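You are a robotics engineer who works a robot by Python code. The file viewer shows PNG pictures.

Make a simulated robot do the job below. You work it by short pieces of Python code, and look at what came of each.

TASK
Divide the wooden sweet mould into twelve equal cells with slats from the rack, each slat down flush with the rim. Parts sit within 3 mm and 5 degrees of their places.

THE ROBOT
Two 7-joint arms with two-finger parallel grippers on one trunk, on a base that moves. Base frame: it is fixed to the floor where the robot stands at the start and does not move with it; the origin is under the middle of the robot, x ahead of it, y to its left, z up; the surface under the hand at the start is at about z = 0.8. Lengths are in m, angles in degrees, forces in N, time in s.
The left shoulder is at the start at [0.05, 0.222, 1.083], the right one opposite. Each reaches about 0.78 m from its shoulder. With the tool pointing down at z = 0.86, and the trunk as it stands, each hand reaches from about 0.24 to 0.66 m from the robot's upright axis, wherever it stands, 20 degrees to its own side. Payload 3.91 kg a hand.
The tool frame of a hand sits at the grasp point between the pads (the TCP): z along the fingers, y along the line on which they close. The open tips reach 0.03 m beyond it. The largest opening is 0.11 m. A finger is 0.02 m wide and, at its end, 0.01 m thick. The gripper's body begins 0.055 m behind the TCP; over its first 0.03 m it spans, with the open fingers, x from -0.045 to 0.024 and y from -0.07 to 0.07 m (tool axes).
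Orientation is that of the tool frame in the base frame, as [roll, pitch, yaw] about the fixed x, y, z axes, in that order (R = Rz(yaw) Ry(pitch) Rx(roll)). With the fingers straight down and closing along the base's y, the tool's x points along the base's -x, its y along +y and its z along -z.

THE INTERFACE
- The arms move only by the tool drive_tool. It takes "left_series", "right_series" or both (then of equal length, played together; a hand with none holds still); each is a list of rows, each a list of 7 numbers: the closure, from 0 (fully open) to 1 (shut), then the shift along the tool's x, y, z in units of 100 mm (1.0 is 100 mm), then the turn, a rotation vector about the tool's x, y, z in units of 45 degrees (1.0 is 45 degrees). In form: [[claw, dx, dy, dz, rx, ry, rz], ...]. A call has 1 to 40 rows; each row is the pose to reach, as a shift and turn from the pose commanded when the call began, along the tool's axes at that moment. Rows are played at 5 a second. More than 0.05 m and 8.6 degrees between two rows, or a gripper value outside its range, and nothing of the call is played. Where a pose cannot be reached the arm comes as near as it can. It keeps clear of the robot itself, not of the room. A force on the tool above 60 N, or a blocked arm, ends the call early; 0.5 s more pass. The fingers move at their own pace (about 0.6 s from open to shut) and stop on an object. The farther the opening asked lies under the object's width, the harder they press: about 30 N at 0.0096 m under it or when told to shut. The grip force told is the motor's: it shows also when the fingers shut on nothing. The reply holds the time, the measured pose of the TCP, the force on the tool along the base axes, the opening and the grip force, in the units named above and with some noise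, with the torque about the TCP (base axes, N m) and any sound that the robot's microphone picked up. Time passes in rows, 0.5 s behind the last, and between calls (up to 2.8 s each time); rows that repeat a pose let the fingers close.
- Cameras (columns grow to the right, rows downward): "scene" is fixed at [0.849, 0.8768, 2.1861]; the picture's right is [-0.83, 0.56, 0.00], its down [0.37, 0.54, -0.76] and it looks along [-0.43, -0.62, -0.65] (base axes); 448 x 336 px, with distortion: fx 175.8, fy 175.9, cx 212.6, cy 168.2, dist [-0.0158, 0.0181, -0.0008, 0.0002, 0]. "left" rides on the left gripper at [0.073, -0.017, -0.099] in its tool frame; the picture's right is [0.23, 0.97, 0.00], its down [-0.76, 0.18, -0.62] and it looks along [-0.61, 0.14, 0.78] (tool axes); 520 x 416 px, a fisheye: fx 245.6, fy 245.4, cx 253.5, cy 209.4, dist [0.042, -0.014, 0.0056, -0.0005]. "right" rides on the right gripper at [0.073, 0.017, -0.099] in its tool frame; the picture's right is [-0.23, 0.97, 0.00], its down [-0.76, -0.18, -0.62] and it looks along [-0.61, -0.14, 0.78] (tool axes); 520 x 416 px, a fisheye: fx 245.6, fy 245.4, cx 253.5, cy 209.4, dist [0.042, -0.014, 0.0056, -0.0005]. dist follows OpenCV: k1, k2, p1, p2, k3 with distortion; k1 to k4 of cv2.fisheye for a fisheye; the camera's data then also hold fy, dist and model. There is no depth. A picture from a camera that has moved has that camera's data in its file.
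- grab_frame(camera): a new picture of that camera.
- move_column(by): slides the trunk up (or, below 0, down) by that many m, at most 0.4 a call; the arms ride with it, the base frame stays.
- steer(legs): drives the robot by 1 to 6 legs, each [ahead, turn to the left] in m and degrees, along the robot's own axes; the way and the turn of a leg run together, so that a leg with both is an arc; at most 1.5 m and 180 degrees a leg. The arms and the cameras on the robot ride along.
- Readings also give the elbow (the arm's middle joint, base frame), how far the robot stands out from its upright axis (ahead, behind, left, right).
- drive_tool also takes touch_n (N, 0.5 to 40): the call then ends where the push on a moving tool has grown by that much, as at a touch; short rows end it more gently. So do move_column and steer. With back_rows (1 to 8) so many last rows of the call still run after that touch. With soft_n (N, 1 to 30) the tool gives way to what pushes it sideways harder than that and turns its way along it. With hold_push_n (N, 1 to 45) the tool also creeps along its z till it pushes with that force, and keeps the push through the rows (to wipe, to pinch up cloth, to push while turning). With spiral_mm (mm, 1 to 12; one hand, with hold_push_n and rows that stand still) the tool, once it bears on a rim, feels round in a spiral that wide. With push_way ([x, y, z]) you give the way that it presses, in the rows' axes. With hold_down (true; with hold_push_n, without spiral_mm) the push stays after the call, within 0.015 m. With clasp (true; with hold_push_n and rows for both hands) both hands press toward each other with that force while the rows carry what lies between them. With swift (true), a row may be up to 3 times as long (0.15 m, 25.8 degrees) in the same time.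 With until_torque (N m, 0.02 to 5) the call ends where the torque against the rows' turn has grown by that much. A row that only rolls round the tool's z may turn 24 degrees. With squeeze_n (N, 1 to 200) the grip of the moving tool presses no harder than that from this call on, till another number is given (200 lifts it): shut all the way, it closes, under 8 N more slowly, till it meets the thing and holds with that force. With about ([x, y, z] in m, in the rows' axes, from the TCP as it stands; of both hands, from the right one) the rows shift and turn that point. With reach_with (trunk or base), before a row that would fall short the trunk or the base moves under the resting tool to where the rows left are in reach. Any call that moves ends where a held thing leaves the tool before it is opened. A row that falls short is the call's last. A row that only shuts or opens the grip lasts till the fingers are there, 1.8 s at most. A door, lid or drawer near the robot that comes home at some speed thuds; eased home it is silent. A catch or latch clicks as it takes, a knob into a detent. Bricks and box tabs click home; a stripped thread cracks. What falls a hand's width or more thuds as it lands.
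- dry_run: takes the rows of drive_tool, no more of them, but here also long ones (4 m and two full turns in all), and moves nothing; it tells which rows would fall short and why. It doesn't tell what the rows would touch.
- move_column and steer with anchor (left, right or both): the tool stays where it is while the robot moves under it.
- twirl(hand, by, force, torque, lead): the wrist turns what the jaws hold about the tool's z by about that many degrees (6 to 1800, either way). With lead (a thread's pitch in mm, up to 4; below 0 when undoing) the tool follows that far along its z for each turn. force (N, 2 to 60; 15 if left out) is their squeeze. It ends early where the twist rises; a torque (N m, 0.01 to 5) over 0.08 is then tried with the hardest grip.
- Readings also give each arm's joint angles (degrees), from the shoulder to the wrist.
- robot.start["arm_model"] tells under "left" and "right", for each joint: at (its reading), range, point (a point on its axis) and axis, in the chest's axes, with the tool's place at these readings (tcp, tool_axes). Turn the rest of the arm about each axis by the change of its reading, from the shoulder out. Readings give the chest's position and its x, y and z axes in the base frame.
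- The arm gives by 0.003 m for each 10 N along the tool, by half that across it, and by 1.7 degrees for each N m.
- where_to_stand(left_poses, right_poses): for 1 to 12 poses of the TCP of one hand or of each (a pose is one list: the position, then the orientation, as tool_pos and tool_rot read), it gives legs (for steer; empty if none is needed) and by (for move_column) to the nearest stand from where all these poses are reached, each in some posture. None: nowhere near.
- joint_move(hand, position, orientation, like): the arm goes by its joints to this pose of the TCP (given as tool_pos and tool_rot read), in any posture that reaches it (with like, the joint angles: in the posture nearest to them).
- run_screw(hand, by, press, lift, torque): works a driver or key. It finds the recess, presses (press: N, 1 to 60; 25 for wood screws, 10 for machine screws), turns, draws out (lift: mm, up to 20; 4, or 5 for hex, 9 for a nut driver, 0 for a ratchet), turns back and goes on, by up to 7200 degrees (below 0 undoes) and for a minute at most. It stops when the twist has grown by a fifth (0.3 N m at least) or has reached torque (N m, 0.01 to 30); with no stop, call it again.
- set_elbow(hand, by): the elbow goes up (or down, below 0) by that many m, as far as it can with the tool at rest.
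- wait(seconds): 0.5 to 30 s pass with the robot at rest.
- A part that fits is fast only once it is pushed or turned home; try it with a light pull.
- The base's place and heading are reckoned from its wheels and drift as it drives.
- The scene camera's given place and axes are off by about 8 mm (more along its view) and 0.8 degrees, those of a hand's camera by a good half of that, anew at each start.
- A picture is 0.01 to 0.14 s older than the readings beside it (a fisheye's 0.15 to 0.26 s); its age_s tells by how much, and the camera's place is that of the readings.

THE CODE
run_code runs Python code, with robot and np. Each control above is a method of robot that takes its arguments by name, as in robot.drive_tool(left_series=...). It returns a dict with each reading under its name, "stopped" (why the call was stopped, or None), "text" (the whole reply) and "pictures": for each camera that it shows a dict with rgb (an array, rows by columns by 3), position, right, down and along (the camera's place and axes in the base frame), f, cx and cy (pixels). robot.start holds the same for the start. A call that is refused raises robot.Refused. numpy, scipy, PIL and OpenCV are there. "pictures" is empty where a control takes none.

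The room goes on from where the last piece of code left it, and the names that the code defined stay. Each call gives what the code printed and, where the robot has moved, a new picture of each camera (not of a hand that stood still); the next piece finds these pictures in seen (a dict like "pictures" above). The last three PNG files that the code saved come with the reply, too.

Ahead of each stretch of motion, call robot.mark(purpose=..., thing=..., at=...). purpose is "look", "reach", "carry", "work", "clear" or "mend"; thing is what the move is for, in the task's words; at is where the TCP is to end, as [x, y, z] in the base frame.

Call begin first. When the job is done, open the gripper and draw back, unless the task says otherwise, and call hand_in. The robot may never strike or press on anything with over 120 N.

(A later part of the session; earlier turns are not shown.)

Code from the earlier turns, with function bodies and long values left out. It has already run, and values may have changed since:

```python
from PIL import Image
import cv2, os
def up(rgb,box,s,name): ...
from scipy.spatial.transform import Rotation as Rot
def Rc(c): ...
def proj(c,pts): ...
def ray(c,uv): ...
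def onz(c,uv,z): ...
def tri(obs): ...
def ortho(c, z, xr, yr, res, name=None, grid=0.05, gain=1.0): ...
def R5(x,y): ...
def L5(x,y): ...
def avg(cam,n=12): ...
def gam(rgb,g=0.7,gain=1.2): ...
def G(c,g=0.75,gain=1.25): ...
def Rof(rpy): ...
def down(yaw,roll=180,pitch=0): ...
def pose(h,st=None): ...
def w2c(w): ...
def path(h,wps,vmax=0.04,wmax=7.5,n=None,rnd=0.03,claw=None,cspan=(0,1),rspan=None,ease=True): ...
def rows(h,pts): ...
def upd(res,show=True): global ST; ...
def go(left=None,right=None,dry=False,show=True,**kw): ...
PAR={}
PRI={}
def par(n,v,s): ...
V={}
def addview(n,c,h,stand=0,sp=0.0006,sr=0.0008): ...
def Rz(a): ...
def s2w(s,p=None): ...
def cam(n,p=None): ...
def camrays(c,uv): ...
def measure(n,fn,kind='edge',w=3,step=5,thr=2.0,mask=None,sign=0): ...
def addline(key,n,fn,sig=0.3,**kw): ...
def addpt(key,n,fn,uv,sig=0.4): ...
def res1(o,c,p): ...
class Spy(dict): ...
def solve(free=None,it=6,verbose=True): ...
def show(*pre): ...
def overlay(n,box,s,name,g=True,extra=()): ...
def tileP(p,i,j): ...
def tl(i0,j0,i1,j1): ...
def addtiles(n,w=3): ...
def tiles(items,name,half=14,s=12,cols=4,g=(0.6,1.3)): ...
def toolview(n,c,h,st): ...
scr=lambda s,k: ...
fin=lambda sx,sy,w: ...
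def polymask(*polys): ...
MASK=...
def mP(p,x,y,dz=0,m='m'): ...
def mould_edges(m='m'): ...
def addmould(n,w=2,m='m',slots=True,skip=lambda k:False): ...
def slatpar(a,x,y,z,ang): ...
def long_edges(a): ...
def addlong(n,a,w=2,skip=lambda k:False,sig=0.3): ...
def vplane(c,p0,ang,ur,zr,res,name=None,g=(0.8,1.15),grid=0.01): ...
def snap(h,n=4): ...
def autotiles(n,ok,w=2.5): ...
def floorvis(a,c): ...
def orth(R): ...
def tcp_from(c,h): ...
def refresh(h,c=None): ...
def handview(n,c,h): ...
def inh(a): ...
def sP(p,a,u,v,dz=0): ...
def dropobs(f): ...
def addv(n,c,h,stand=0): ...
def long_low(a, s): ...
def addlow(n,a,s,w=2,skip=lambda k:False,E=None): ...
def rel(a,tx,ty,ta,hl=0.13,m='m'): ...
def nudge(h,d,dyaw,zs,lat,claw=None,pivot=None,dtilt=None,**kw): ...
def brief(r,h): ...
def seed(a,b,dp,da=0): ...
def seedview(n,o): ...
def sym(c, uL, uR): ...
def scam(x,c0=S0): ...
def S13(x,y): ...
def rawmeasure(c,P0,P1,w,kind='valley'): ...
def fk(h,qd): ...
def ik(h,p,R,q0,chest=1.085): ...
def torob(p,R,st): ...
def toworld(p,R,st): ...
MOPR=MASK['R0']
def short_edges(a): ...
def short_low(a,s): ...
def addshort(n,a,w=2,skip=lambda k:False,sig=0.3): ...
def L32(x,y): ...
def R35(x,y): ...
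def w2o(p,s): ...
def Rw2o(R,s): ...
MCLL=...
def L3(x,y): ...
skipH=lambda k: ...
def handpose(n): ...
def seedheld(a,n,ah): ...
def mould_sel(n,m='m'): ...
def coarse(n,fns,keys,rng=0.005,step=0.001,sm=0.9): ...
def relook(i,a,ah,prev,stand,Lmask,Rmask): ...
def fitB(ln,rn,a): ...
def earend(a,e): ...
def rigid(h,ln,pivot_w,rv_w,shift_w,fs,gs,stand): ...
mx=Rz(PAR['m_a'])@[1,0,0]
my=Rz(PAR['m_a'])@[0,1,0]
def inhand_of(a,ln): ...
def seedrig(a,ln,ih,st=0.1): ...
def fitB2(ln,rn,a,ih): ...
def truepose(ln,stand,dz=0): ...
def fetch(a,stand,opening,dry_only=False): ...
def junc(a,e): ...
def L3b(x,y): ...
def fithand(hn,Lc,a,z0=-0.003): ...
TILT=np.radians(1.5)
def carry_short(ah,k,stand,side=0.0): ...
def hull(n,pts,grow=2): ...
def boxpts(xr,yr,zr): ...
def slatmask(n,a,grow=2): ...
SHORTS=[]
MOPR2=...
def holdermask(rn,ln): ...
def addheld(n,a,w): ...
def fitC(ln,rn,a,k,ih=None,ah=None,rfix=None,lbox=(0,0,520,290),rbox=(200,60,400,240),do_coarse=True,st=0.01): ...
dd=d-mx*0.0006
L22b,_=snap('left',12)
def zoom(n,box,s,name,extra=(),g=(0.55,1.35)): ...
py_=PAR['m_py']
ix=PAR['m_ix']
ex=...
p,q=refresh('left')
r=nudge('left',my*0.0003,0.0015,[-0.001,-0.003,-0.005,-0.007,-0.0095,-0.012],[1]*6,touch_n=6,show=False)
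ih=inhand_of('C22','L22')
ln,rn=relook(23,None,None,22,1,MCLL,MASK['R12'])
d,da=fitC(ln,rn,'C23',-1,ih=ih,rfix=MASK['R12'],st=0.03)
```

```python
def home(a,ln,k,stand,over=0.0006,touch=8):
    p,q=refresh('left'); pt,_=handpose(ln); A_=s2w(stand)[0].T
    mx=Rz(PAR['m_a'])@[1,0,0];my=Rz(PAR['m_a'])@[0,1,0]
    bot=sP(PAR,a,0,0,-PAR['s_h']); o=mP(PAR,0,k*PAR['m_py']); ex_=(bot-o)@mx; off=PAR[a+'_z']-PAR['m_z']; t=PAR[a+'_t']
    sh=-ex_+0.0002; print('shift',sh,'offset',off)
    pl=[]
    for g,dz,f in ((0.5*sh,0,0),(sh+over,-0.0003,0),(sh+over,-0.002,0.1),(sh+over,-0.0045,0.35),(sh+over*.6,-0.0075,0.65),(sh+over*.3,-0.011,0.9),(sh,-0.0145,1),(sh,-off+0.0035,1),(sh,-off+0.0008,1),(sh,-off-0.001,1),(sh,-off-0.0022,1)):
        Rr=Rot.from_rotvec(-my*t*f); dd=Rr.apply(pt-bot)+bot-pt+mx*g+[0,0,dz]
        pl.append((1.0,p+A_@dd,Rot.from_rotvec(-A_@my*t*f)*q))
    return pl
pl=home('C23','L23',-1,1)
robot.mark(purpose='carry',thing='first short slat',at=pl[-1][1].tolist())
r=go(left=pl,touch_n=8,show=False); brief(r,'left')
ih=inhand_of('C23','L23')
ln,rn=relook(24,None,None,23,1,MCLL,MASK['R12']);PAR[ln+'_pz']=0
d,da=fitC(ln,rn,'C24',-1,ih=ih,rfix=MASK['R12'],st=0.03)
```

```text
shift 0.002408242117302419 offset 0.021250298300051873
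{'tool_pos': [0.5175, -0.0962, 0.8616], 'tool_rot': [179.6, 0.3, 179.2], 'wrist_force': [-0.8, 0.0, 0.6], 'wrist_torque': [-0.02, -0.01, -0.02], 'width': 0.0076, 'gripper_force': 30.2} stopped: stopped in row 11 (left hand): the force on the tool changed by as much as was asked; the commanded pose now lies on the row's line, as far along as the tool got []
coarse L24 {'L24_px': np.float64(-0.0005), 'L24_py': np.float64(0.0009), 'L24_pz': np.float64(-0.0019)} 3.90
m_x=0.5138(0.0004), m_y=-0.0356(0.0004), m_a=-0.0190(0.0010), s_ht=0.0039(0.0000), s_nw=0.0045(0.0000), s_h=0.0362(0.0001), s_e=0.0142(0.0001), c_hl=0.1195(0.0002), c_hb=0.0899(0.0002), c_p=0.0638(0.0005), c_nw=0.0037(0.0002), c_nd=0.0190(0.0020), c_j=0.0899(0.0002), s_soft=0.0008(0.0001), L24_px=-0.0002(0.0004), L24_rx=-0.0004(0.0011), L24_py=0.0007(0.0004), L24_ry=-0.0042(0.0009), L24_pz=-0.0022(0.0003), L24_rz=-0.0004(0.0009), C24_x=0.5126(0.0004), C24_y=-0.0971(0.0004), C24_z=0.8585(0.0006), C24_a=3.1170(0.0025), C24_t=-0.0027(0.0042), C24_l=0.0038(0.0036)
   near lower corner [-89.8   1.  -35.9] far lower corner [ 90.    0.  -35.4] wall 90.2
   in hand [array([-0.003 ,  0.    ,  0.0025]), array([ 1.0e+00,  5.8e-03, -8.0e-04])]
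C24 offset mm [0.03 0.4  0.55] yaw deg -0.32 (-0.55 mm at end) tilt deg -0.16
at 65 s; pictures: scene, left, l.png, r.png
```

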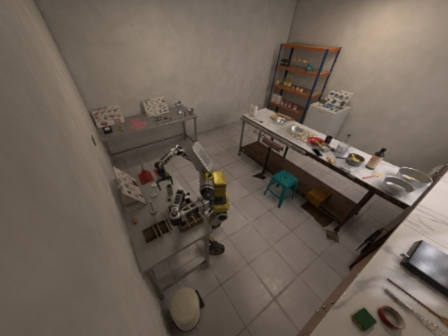

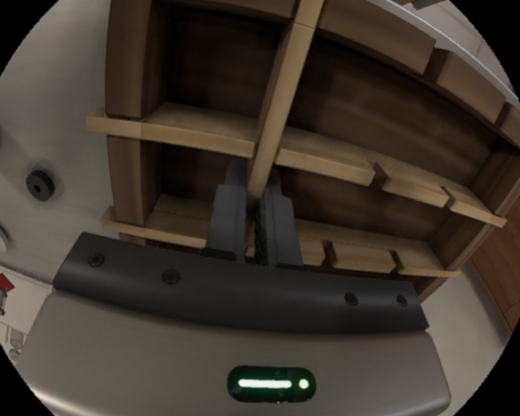

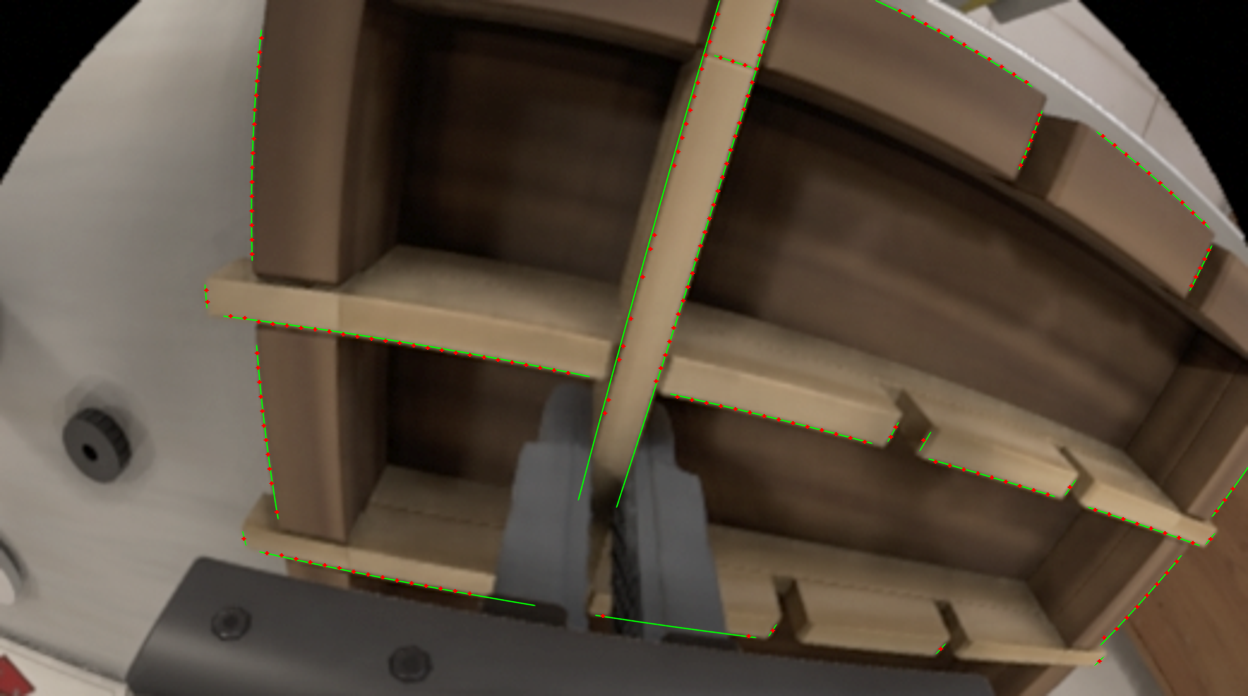

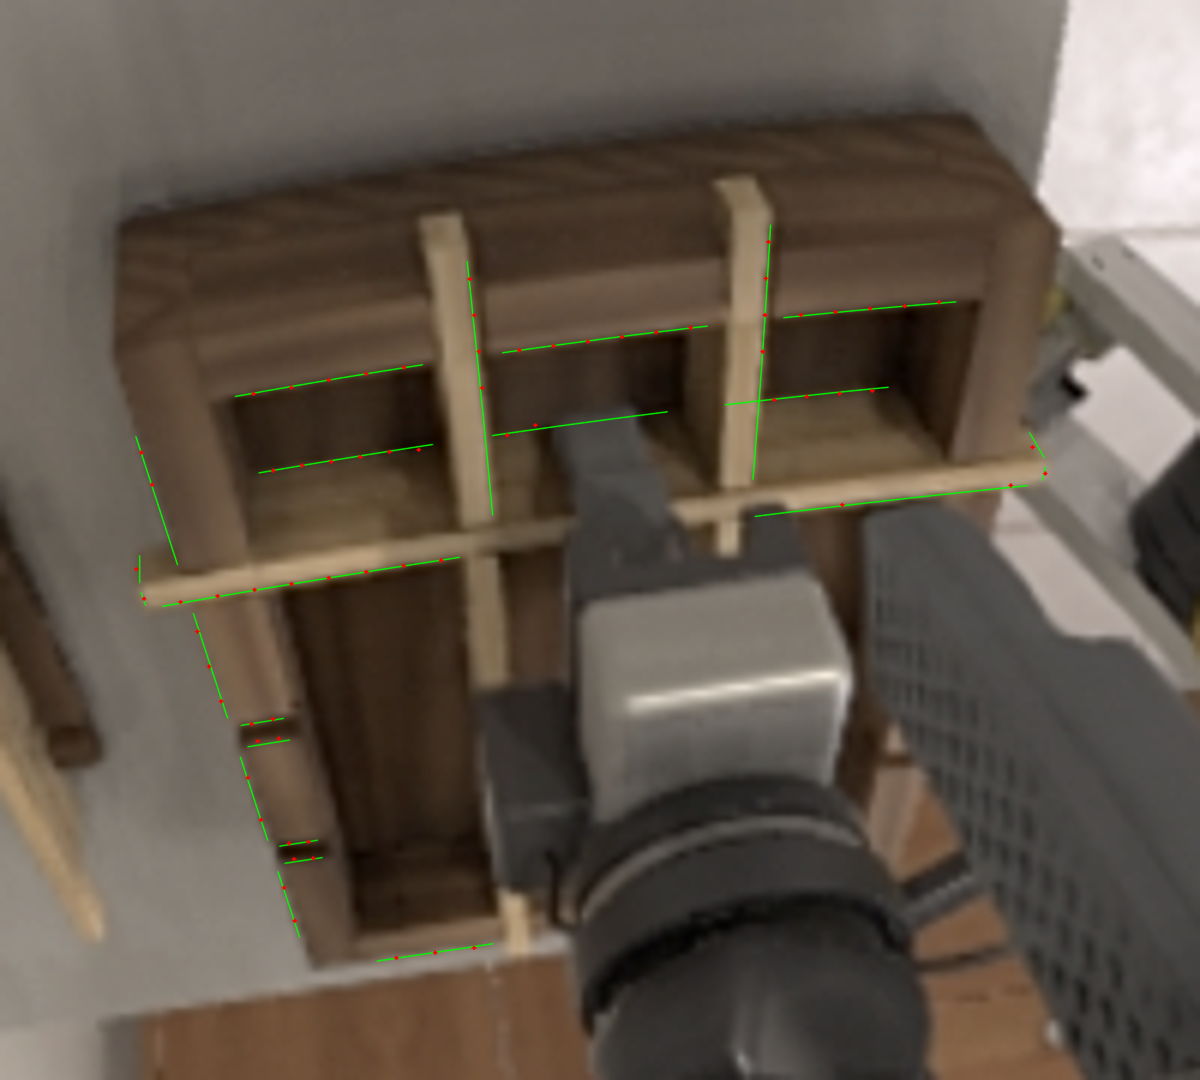

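```python
SHORTS.append('C24')
truepose('L24',1)
_sv=(PAR['S4_x'],PAR['S4_y']); PAR['S4_x']+=0.001;PAR['S4_y']+=0.001
pl,tg=fetch('S4',1,0.024); PAR['S4_x'],PAR['S4_y']=_sv
print(np.round([x[1] for x in pl[-7:]],3),np.round([x[2].as_euler('xyz',degrees=True)[2] for x in pl]))
d=go(left=pl,dry=True)
if 'every row' in d['text']:
    robot.mark(purpose='reach',thing='second short slat',at=tg.tolist())
    r=go(left=pl,show=False); brief(r,'left')
    ln,rn=relook(25,None,None,24,1,MCLL,MASK['R12'])
    for k in ('px','py','pz','rx','ry','rz'): PAR[ln+'_'+k]=0
    fithand('h4',V[ln]['c'],'C4h',-0.003)
    overlay('h4',(120,0,520,290),3,'l.png');overlay(rn,(40,60,400,250),3.5,'r.png')
```

```text
[[ 0.757 -0.044  0.922]
 [ 0.779 -0.04   0.921]
 [ 0.802 -0.038  0.907]
 [ 0.814 -0.038  0.88 ]
 [ 0.814 -0.038  0.855]
 [ 0.814 -0.038  0.847]
 [ 0.814 -0.038  0.847]] [ 179.  179.  179. -178. -172. -164. -157. -150. -143. -136. -129. -122.
 -114. -107. -100.  -93.  -91.  -91.  -91.  -91.  -91.]
every row is in reach
{'tool_pos': [0.815, -0.0373, 0.8454], 'tool_rot': [179.9, -0.2, -90.8], 'wrist_force': [0.0, 0.4, 0.1], 'wrist_torque': [-0.01, -0.02, -0.01], 'width': 0.0076, 'gripper_force': 30.1} stopped: None []
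seam at 0.0898 strength 0.92 next 0.01
C4h_x=-0.0001(0.0001), C4h_y=0.0000(0.0001), C4h_z=-0.0020(0.0006), C4h_a=0.0006(0.0010)
at 70 s; pictures: scene, left, l.png, r.png
```

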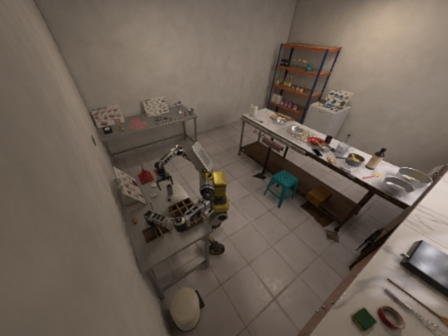

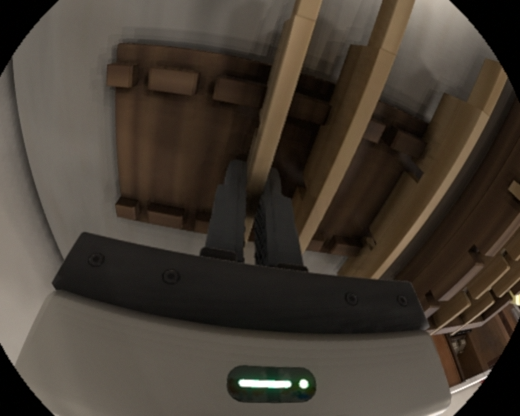

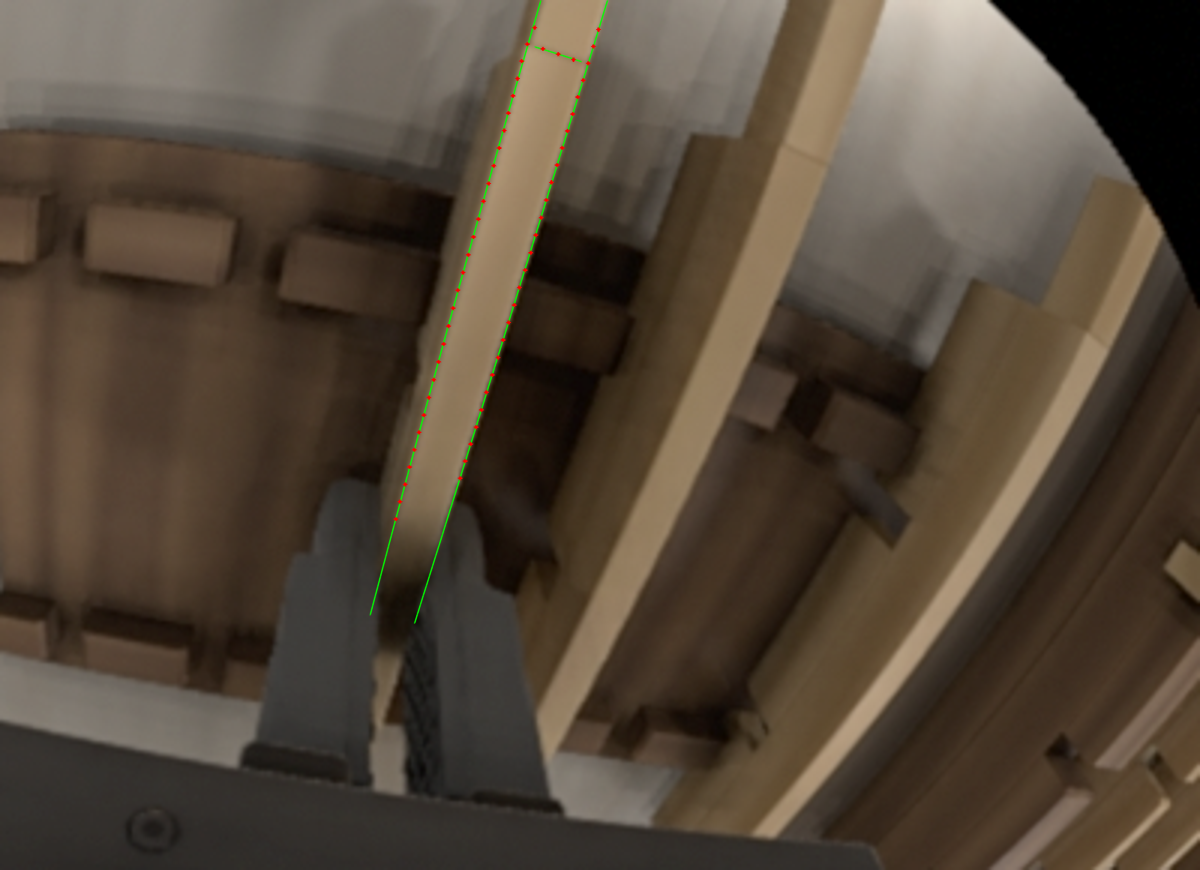

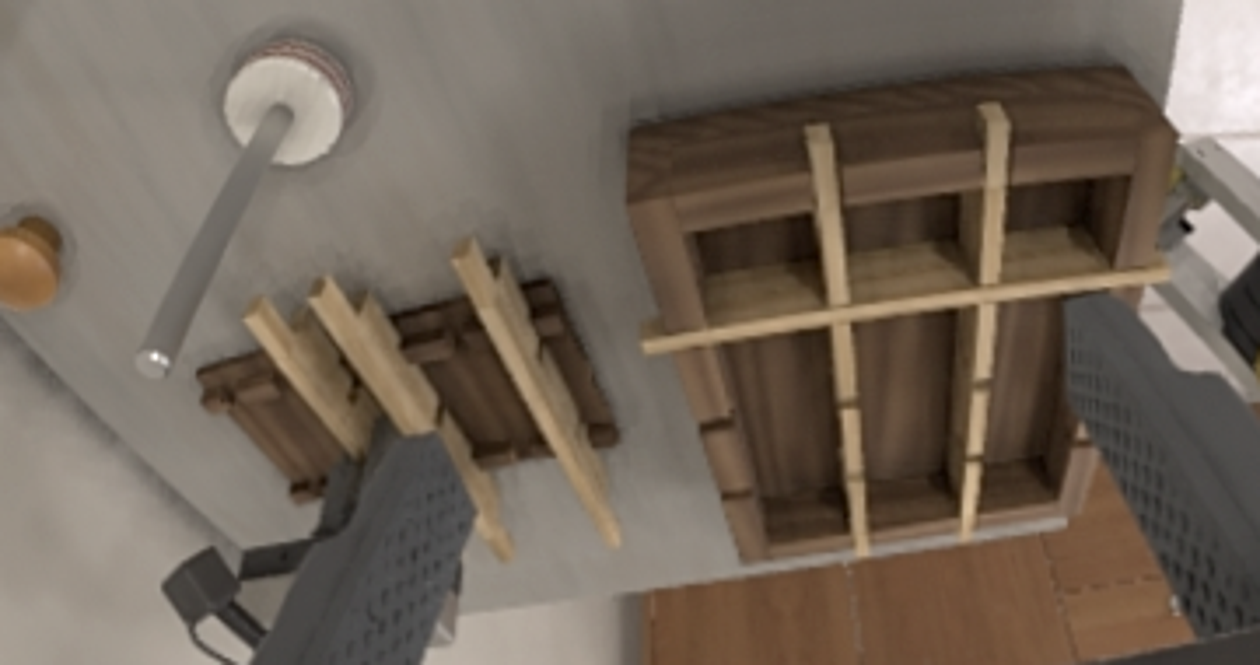

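```python
p,q=refresh('left')
robot.mark(purpose='carry',thing='second short slat',at=(p+[-0.052,0.029,0.078]).tolist())
r=go(left=[(1.0,p+[0,0,dz],q) for dz in (0.002,0.009,0.027,0.05,0.07,0.078)],show=False); brief(r,'left')
if r['stopped'] is None and r['left_width']>0.006:
    r=upd(robot.steer(legs=[[-0.06,0]]))
    ln,rn=relook(26,None,None,25,2,MCLL,MOPR)
    for k in 'xya': PAR['st2_'+k]=PAR['st1_'+k]
    for k in ('px','py','pz','rx','ry','rz'): PAR[ln+'_'+k]=0
    PL=sum([list(long_edges(x).values()) for x in ('A10','B19')],[])+list(short_edges('C24').values())
    coarse(rn,mould_sel(rn)+PL,['st2_x','st2_y'],0.012,0.0007)
    overlay(rn,(40,60,400,250),3.5,'r.png',extra=[f(PAR) for f in mould_sel(rn)+PL+list(short_edges('S1').values())])
```

```text
{'tool_pos': [0.8143, -0.0364, 0.925], 'tool_rot': [179.8, -0.2, -90.8], 'wrist_force': [-0.4, -0.3, -1.0], 'wrist_torque': [0.01, -0.02, -0.01], 'width': 0.0076, 'gripper_force': 29.4} stopped: None []
time: 72.7
left_tool_pos: [0.7613, -0.0065, 0.9261]
left_tool_rot: [179.8, -0.2, -90.7]
left_wrist_force: [0.6, 0.0, 0.1]
left_wrist_torque: [-0.02, -0.01, 0.03]
left_width: 0.0076
left_gripper_force: 30.3
left_joint angles: [100.1, 49.9, -99.6, 80.9, -83.1, 89.2, -31.2]
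left_elbow: [0.6032, 0.2345, 1.1162]
right_tool_pos: [0.5285, -0.226, 1.0592]
right_tool_rot: [179.6, 19.3, -86.8]
right_wrist_force: [-0.2, 0.0, 0.2]
right_wrist_torque: [0.0, -0.05, -0.02]
right_width: 0.1095
right_gripper_force: 0.1
right_joint angles: [118.9, 18.4, -100.9, 83.7, -46.0, 82.4, 120.1]
right_elbow: [0.2852, -0.4364, 1.2215]
trunk travel left (down, up): [-0.326, 0.157]
robot x, y, heading: [0.1659, -0.029, -29.3]
stands out: [0.587, 0.293, 0.502, 0.363]
chest position: [0.164, -0.0271, 1.0835]
chest axes: [[0.8742, -0.4855, 0.0004], [0.4855, 0.8742, 0.0], [-0.0003, 0.0002, 1.0]]
stops so far: 1
coarse R26 {'st2_x': np.float64(0.0013), 'st2_y': np.float64(-0.0029)} 4.32
at 73 s; pictures: scene, right, left, r.png
```

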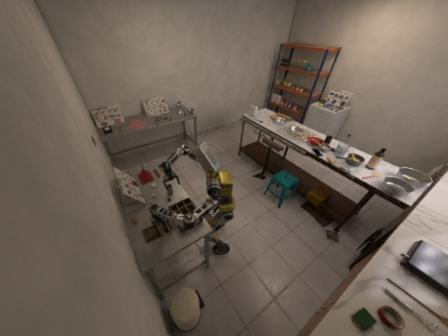

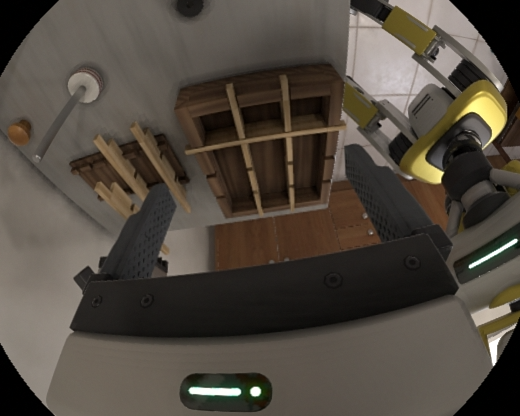

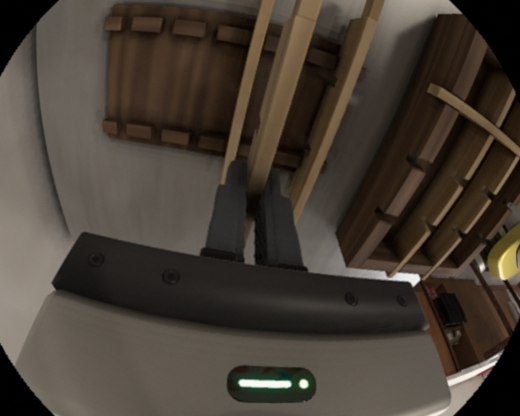

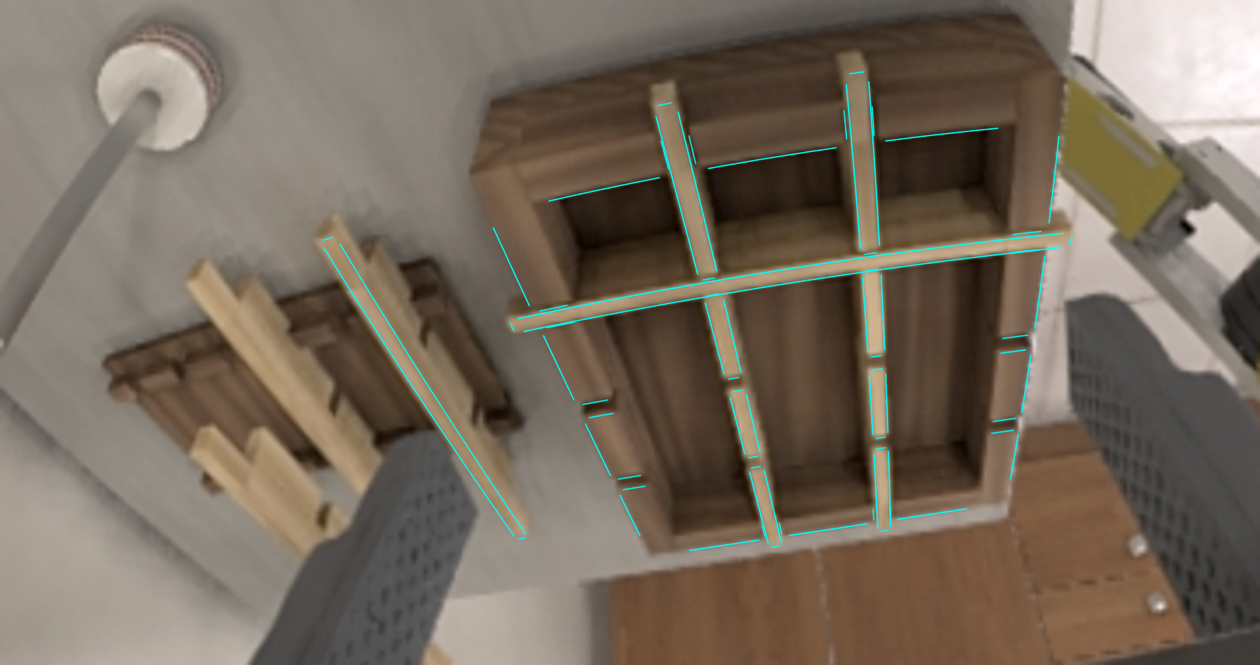

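```python
def placedcopy(new,old):
    for k,s in (('x',0.0007),('y',0.0007),('z',0.001),('a',0.004),('t',0.004)): par(new+'_'+k,PAR[old+'_'+k],s)
    par(new+'_l',0,0.004)
placedcopy('Ab','A10');placedcopy('Bb','B19');placedcopy('Cm','C24'); LONGS=['Ab','Bb']; SHORTS[:]=['Cm']
def addplaced(n,w,own,extra_mask=None):
    base=MASK[n].copy(); c=cam(n)
    for s_ in SHORTS:
        q=(c['position']-sP(PAR,s_,0,0))@(sP(PAR,s_,0,1)-sP(PAR,s_,0,0))
        addshort(n,s_,w,skip=lambda k:k[0]=='end' or k[1]*q>0)
    for s_ in SHORTS: MASK[n]=MASK[n]|slatmask(n,s_,0)
    addmould(n,w,skip=lambda k:k[0]=='sY')
    for x in LONGS:
        q=(c['position']-sP(PAR,x,0,0))@(sP(PAR,x,0,1)-sP(PAR,x,0,0))
        addlong(n,x,w,skip=lambda k:(k[0]=='side' and k[1]*q>0) or (k[0]=='end' and not own))
    MASK[n]=base
MASK['R26']=MOPR|polymask([(345,60),(520,0),(520,260),(345,140)])
for w in (2,1.3):
    addplaced('R26',w,False); addshort('R26','S1',w,skip=lambda k:k[0]=='side' and k[1]==1); solve(verbose=False,it=3)
show('st2','R26','Ab','Bb','Cm','S1_')
def carry2(ah,k,stand):
    my_=Rz(PAR['m_a'])@[0,1,0]
    Rp=Rot.from_rotvec(my_*TILT)*down(np.degrees(PAR['m_a']-PAR[ah+'_a'])+180)
    hov=w2o(mP(PAR,-0.0003,k*PAR['m_py'],0.043)-Rp.apply(inh(ah)),stand); Rpo=Rw2o(Rp,stand)
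    return path('left',[(hov+[0.012,0,0.022],Rpo),(hov,None)],vmax=0.03,wmax=7.5,rnd=0.018),hov
refresh('left')
pl,hov=carry2('C4h',0,2); d=go(left=pl,dry=True)
def fitC(ln,rn,a,k,ih=None,ah=None,rfix=None,lbox=(0,0,520,290),rbox=(160,50,360,230),do_coarse=True,st=0.01,rng=0.004):
    dropobs(lambda key:key[0] in(ln,rn))
    PL=[list(long_edges(x).values()) for x in LONGS]
    def seed_():
        if ih is None: seedheld(a,ln,ah); PRI[a+'_t']=(PAR[a+'_t'],st)
        else: seedrig(a,ln,ih,st)
    seed_(); MASK[ln]=MCLL|slatmask(ln,a)
    if do_coarse: coarse(ln,mould_sel(ln)+sum(PL,[])+sum([list(short_edges(x).values()) for x in SHORTS],[]),[ln+'_px',ln+'_py',ln+'_pz'],rng,0.0007)
    for w in (2.5,1.5,1.2):
        seed_(); MASK[ln]=MCLL|slatmask(ln,a); MASK[rn]=rfix|holdermask(rn,ln)|slatmask(rn,a,1)
        addplaced(ln,w,True); addplaced(rn,min(w,1.5),False)
        solve(free=lambda k:k.startswith((ln+'_',rn+'_')),verbose=False,it=3)
    seed_(); MASK[ln]=MCLL; MASK[rn]=MOPR2|holdermask(rn,ln)
    for s_ in SHORTS: MASK[rn]=MASK[rn]|hull(rn,[sP(PAR,s_,*b) for b in boxpts((-.12,.12),(-.004,.004),(0,-.001))],0)
    for w in (2.5,1.5,1.2):
        addheld(ln,a,w); lo=PAR[a+'_z']-PAR['m_z']
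        addshort(rn,a,min(w,1.5),skip=lambda k:k[0]=='side' and k[1]==1)
        addlow(rn,a,1,min(w,1.5),E=short_low,skip=lambda k:k[0]=='nv' or (k[0] in('ear','bend') and lo<0.02) or (k[0]=='bend' and lo<0.035))
        solve(verbose=False,it=3)
    show(a+'_','m_x','m_y','m_a',ln+'_'); overlay(ln,lbox,2.4,'l.png');overlay(rn,rbox,6,'r.png')
    R_=Rz(-PAR['m_a']);o=mP(PAR,0,k*PAR['m_py'])
    print('   near lower corner',np.round(1000*R_@(sP(PAR,a,PAR['c_hb'],0,-PAR['s_h'])-o),1),'far lower corner',np.round(1000*R_@(sP(PAR,a,-PAR['c_hb'],0,-PAR['s_h'])-o),1),'wall',round(PAR['m_ix']*1000,1))
    print('   in hand',[np.round(x,4) for x in inhand_of(a,ln)])
    return rel(a,0,k*PAR['m_py'],0,0.1)
RF2=MASK['R26'].copy()
if 'every row' in d['text']:
    robot.mark(purpose='carry',thing='second short slat',at=hov.tolist())
    r=go(left=pl,show=False); brief(r,'left'); print(r['left_joint angles'])
    ln,rn=relook(27,None,None,26,2,MCLL,RF2)
    d,da=fitC(ln,rn,'C27',0,ah='C4h',rfix=RF2,rng=0.0056)
```

```text
S1_x=0.6981(0.0004), S1_y=-0.0395(0.0005), S1_z=0.8436(0.0004), S1_a=1.5471(0.0017), st2_x=-0.0079(0.0016), st2_y=-0.0029(0.0013), st2_a=-0.0064(0.0032), R26_px=-0.0001(0.0012), R26_rx=-0.0017(0.0012), R26_py=-0.0000(0.0012), R26_ry=-0.0002(0.0026), R26_pz=-0.0013(0.0005), R26_rz=-0.0007(0.0021), Ab_x=0.4802(0.0003), Ab_y=-0.0356(0.0006), Ab_z=0.8579(0.0006), Ab_a=1.5513(0.0019), Ab_t=0.0003(0.0037), Ab_l=0.0000(0.0040), Bb_x=0.5467(0.0004), Bb_y=-0.0369(0.0006), Bb_z=0.8581(0.0006), Bb_a=-1.5935(0.0019), Bb_t=-0.0022(0.0038), Bb_l=0.0000(0.0040), Cm_x=0.5126(0.0007), Cm_y=-0.0971(0.0006), Cm_z=0.8585(0.0007), Cm_a=3.1173(0.0030), Cm_t=-0.0030(0.0032), Cm_l=0.0000(0.0040)
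every row is in reach
{'tool_pos': [0.5233, -0.0309, 0.9001], 'tool_rot': [179.9, -1.4, 179.0], 'wrist_force': [1.0, 0.2, 0.3], 'wrist_torque': [-0.01, -0.02, -0.02], 'width': 0.0076, 'gripper_force': 30.0} stopped: None []
[97.4, 53.3, -97.4, 132.1, -86.4, 85.6, -73.6]
coarse L27 {'L27_px': np.float64(0.0035), 'L27_py': np.float64(0.0007), 'L27_pz': np.float64(0.0)} 3.99
m_x=0.5137(0.0003), m_y=-0.0355(0.0003), m_a=-0.0189(0.0009), L27_px=0.0026(0.0009), L27_rx=0.0010(0.0011), L27_py=0.0003(0.0008), L27_ry=0.0024(0.0015), L27_pz=0.0005(0.0003), L27_rz=-0.0027(0.0016), C27_x=0.5176(0.0003), C27_y=-0.0344(0.0003), C27_z=0.8992(0.0004), C27_a=3.1226(0.0020), C27_t=0.0263(0.0027), C27_l=-0.0015(0.0036)
   near lower corner [-86.9   1.1   7.3] far lower corner [92.7  1.   2.6] wall 90.1
   in hand [array([0.0003, 0.0001, 0.0028]), array([ 1.0003,  0.0012, -0.0012])]
C27 offset mm [ 3.85  1.11 41.22] yaw deg -0.01 (-0.01 mm at end) tilt deg 1.51
at 76 s; pictures: scene, left, l.png, r.png
```

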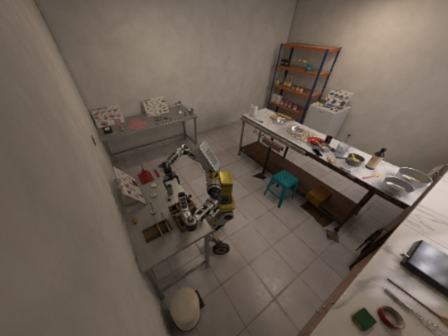

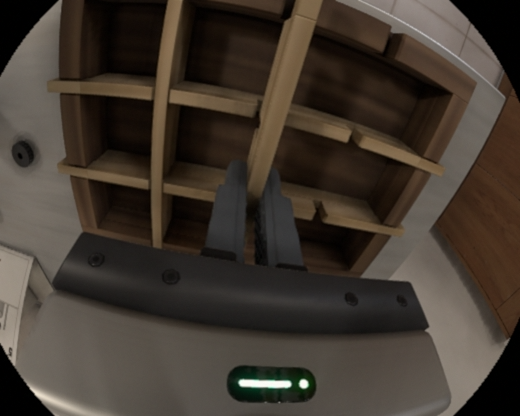

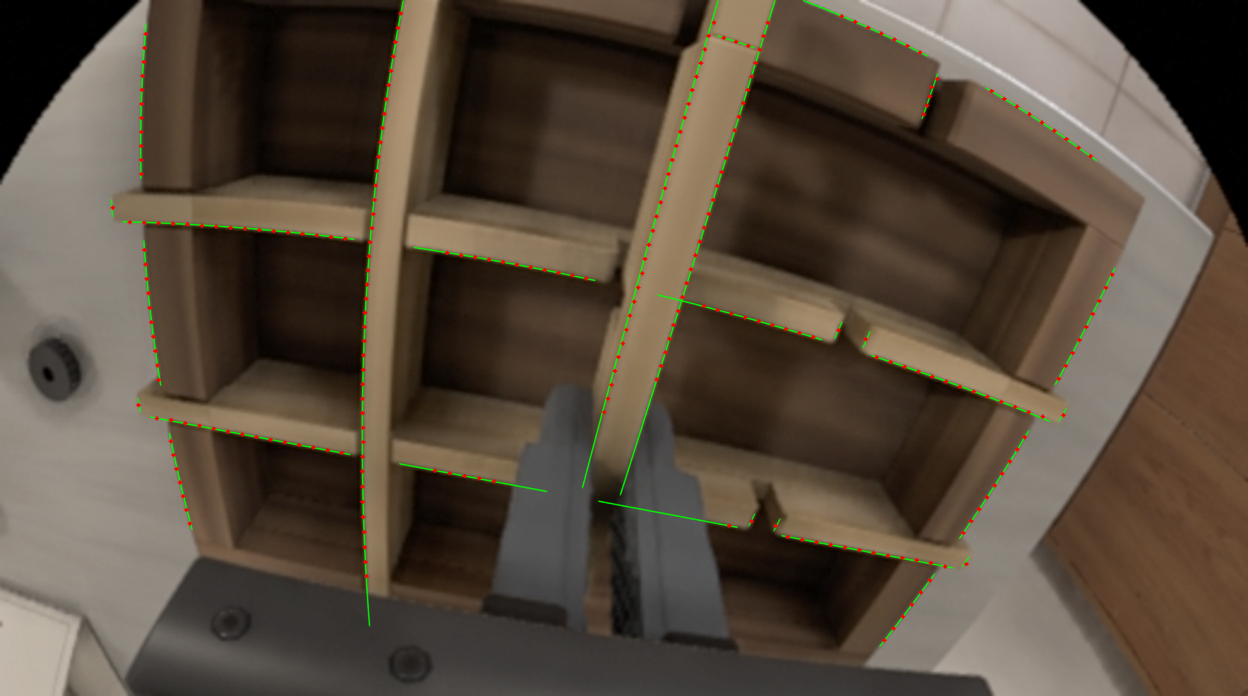

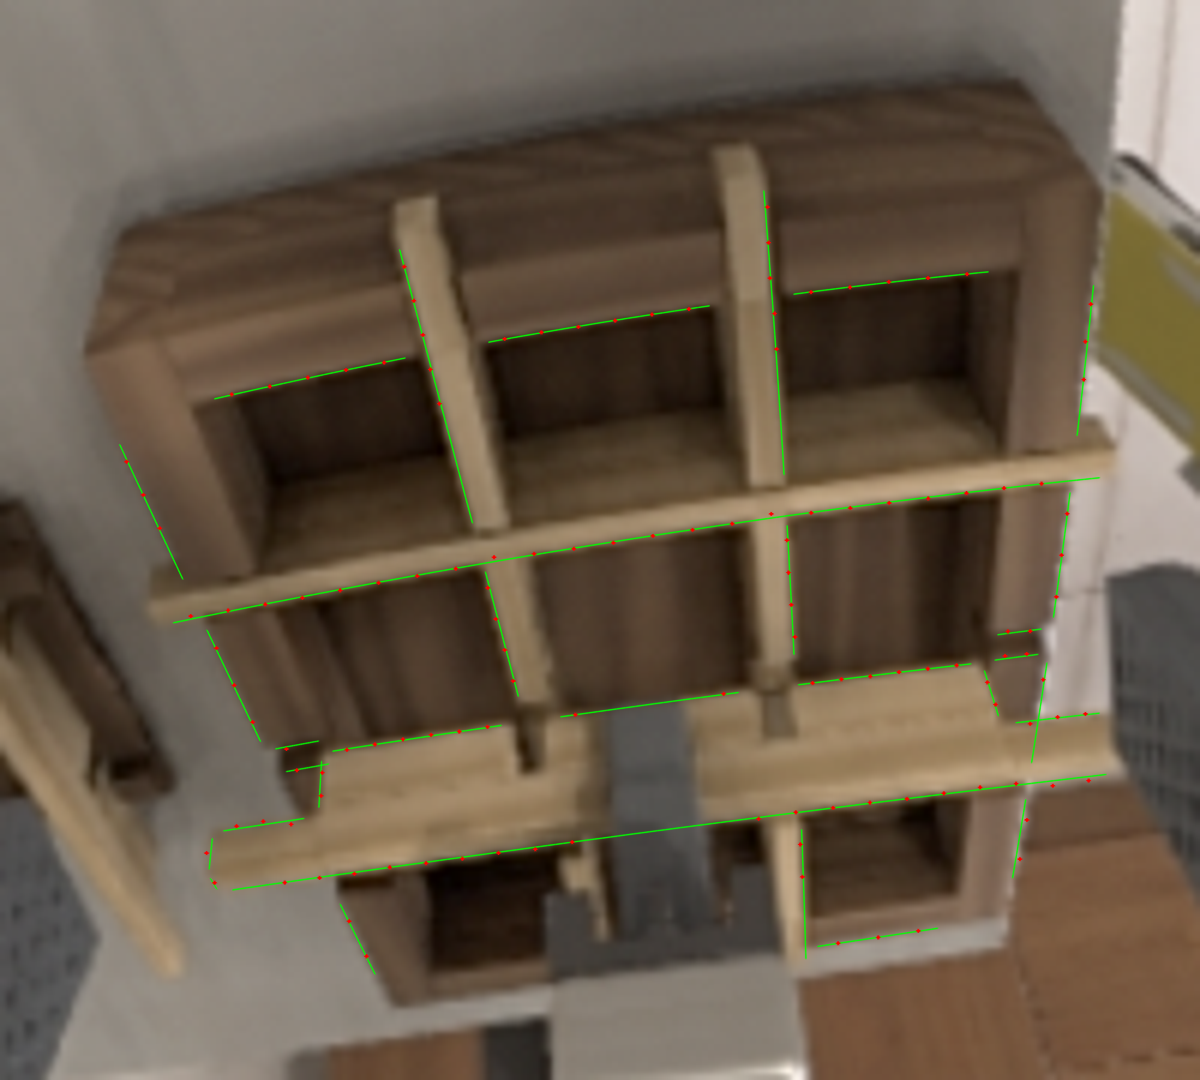

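```python
p,q=refresh('left')
dd=d-mx*0.0005+my*0.0001
robot.mark(purpose='carry',thing='second short slat',at=(p+[dd[0],dd[1],-0.0208]).tolist())
r=nudge('left',dd,da,[0,-0.001,-0.0035,-0.0065,-0.0095,-0.013,-0.017,-0.0208],[0.5,0.95,1,1,1,1,1,1],touch_n=5,show=False); brief(r,'left')
ih=inhand_of('C27','L27')
ln,rn=relook(28,None,None,27,2,MCLL,RF2);PAR[ln+'_pz']=0
d,da=fitC(ln,rn,'C28',0,ih=ih,rfix=RF2,st=0.03)
```

```text
{'tool_pos': [0.5165, -0.0315, 0.8806], 'tool_rot': [-180.0, -1.6, 179.4], 'wrist_force': [0.7, -1.1, 0.5], 'wrist_torque': [-0.04, 0.11, 0.06], 'width': 0.0076, 'gripper_force': 30.1} stopped: stopped in row 8 (left hand): the force on the tool changed by as much as was asked; the commanded pose now lies on the row's line, as far along as the tool got []
coarse L28 {'L28_px': np.float64(-0.0005), 'L28_py': np.float64(0.0009), 'L28_pz': np.float64(-0.0026)} 3.91
m_x=0.5137(0.0003), m_y=-0.0355(0.0003), m_a=-0.0190(0.0009), L28_px=0.0009(0.0007), L28_rx=-0.0004(0.0010), L28_py=0.0014(0.0007), L28_ry=-0.0020(0.0012), L28_pz=-0.0022(0.0003), L28_rz=0.0017(0.0013), C28_x=0.5103(0.0003), C28_y=-0.0349(0.0003), C28_z=0.8780(0.0004), C28_a=3.1240(0.0021), C28_t=0.0279(0.0030), C28_l=-0.0013(0.0035)
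   near lower corner [-94.3   0.4 -13.7] far lower corner [ 85.3   0.6 -18.8] wall 90.1
   in hand [array([0.0002, 0.    , 0.0026]), array([1.0004e+00, 1.0000e-03, 1.6000e-03])]
C28 offset mm [-3.46  0.54 20.04] yaw deg 0.08 (0.14 mm at end) tilt deg 1.60
at 78 s; pictures: scene, left, l.png, r.png
```

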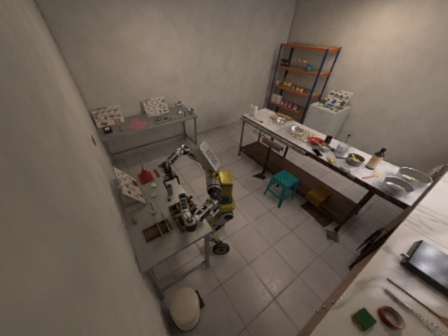

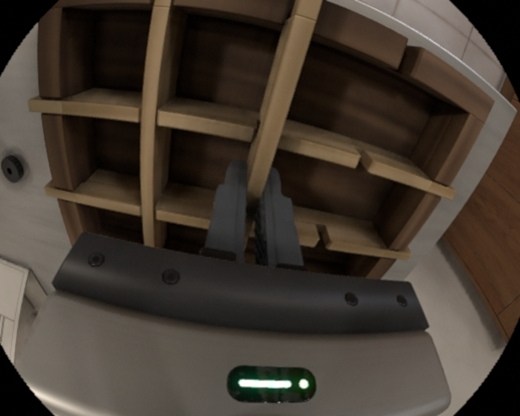

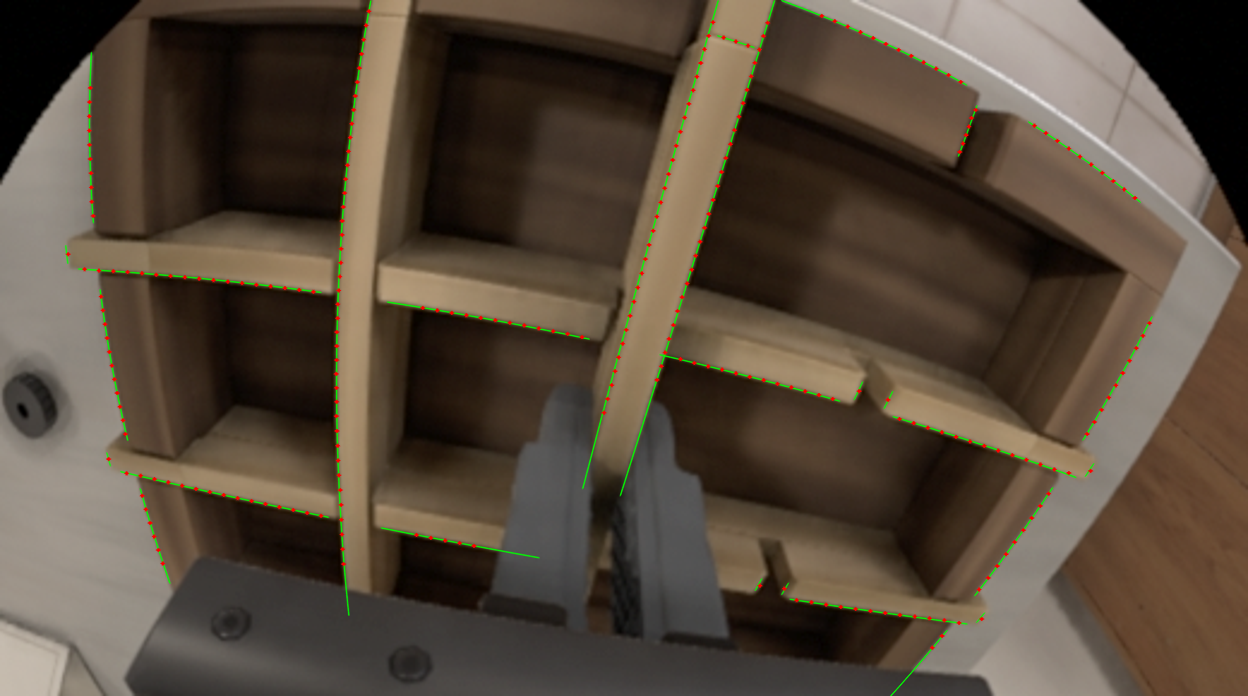

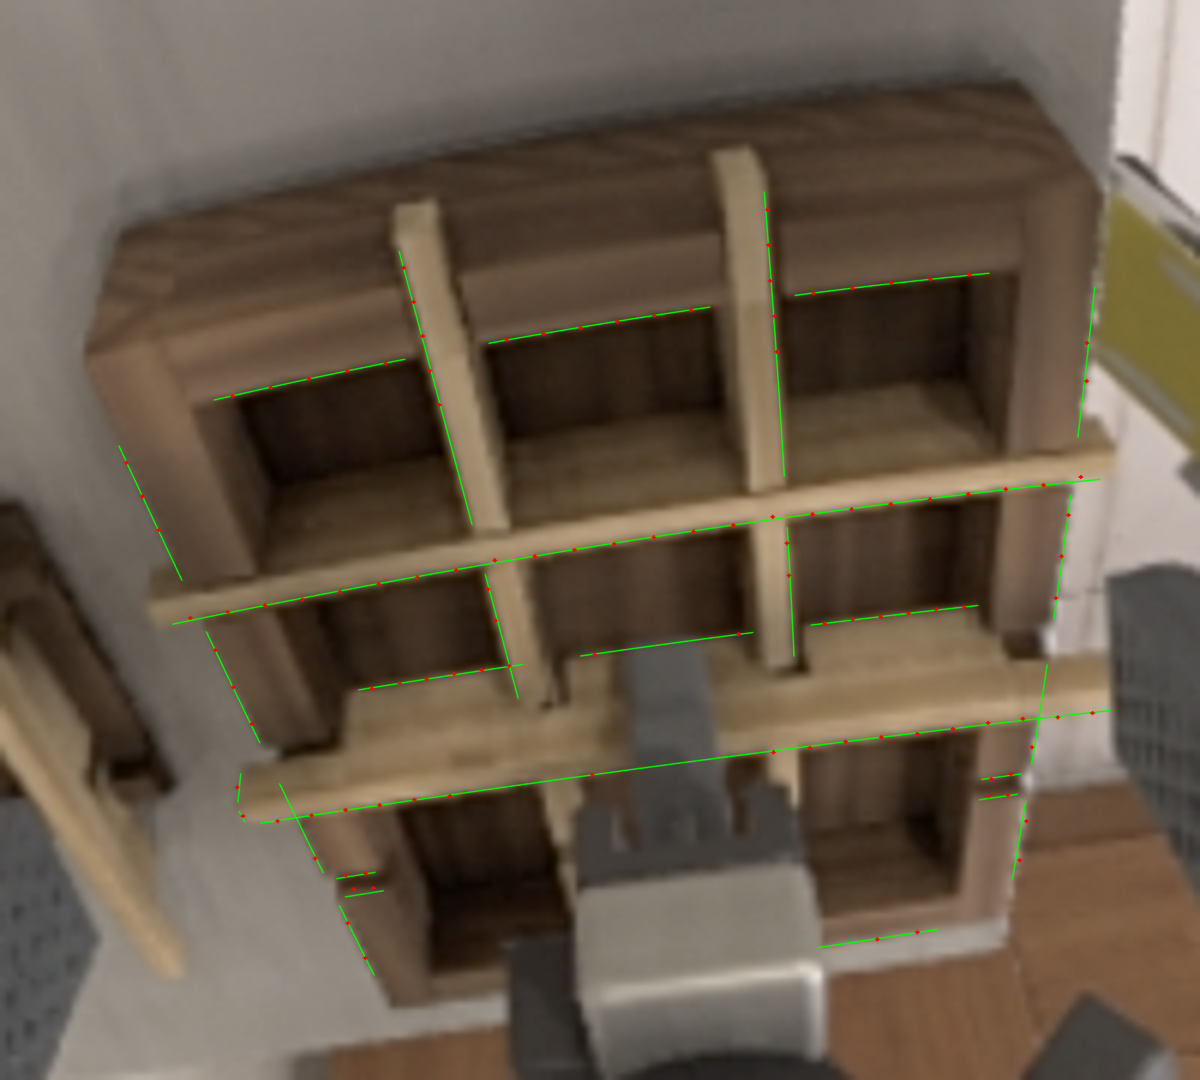

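```python
p,q=refresh('left')
robot.mark(purpose='carry',thing='second short slat',at=(p+mx*0.005).tolist())
r=nudge('left',mx*0.006-my*0.0005,0,[0.0004]*5,[0.25,0.5,0.7,0.85,1],touch_n=3.5,show=False); brief(r,'left')
ih=inhand_of('C28','L28')
ln,rn=relook(29,None,None,28,2,MCLL,RF2);PAR[ln+'_pz']=0
d,da=fitC(ln,rn,'C29',0,ih=ih,rfix=RF2,st=0.03)
```

```text
{'tool_pos': [0.5209, -0.0329, 0.8813], 'tool_rot': [-180.0, -1.6, 179.3], 'wrist_force': [-1.3, 0.3, -0.8], 'wrist_torque': [-0.01, 0.07, 0.01], 'width': 0.0076, 'gripper_force': 29.9} stopped: None []
coarse L29 {'L29_px': np.float64(-0.0005), 'L29_py': np.float64(-0.0012), 'L29_pz': np.float64(-0.0019)} 4.07
m_x=0.5137(0.0003), m_y=-0.0356(0.0003), m_a=-0.0191(0.0009), L29_px=0.0002(0.0006), L29_rx=-0.0010(0.0010), L29_py=-0.0004(0.0006), L29_ry=0.0004(0.0010), L29_pz=-0.0021(0.0003), L29_rz=0.0004(0.0011), C29_x=0.5148(0.0003), C29_y=-0.0349(0.0003), C29_z=0.8788(0.0004), C29_a=3.1214(0.0020), C29_t=0.0283(0.0028), C29_l=-0.0007(0.0035)
   near lower corner [-89.8   0.7 -13. ] far lower corner [ 89.9   0.5 -18. ] wall 90.1
   in hand [array([0.0001, 0.    , 0.0026]), array([ 1.0004e+00,  9.0000e-04, -0.0000e+00])]
C29 offset mm [ 1.08  0.66 20.79] yaw deg -0.06 (-0.11 mm at end) tilt deg 1.62
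at 80 s; pictures: scene, left, l.png, r.png
```

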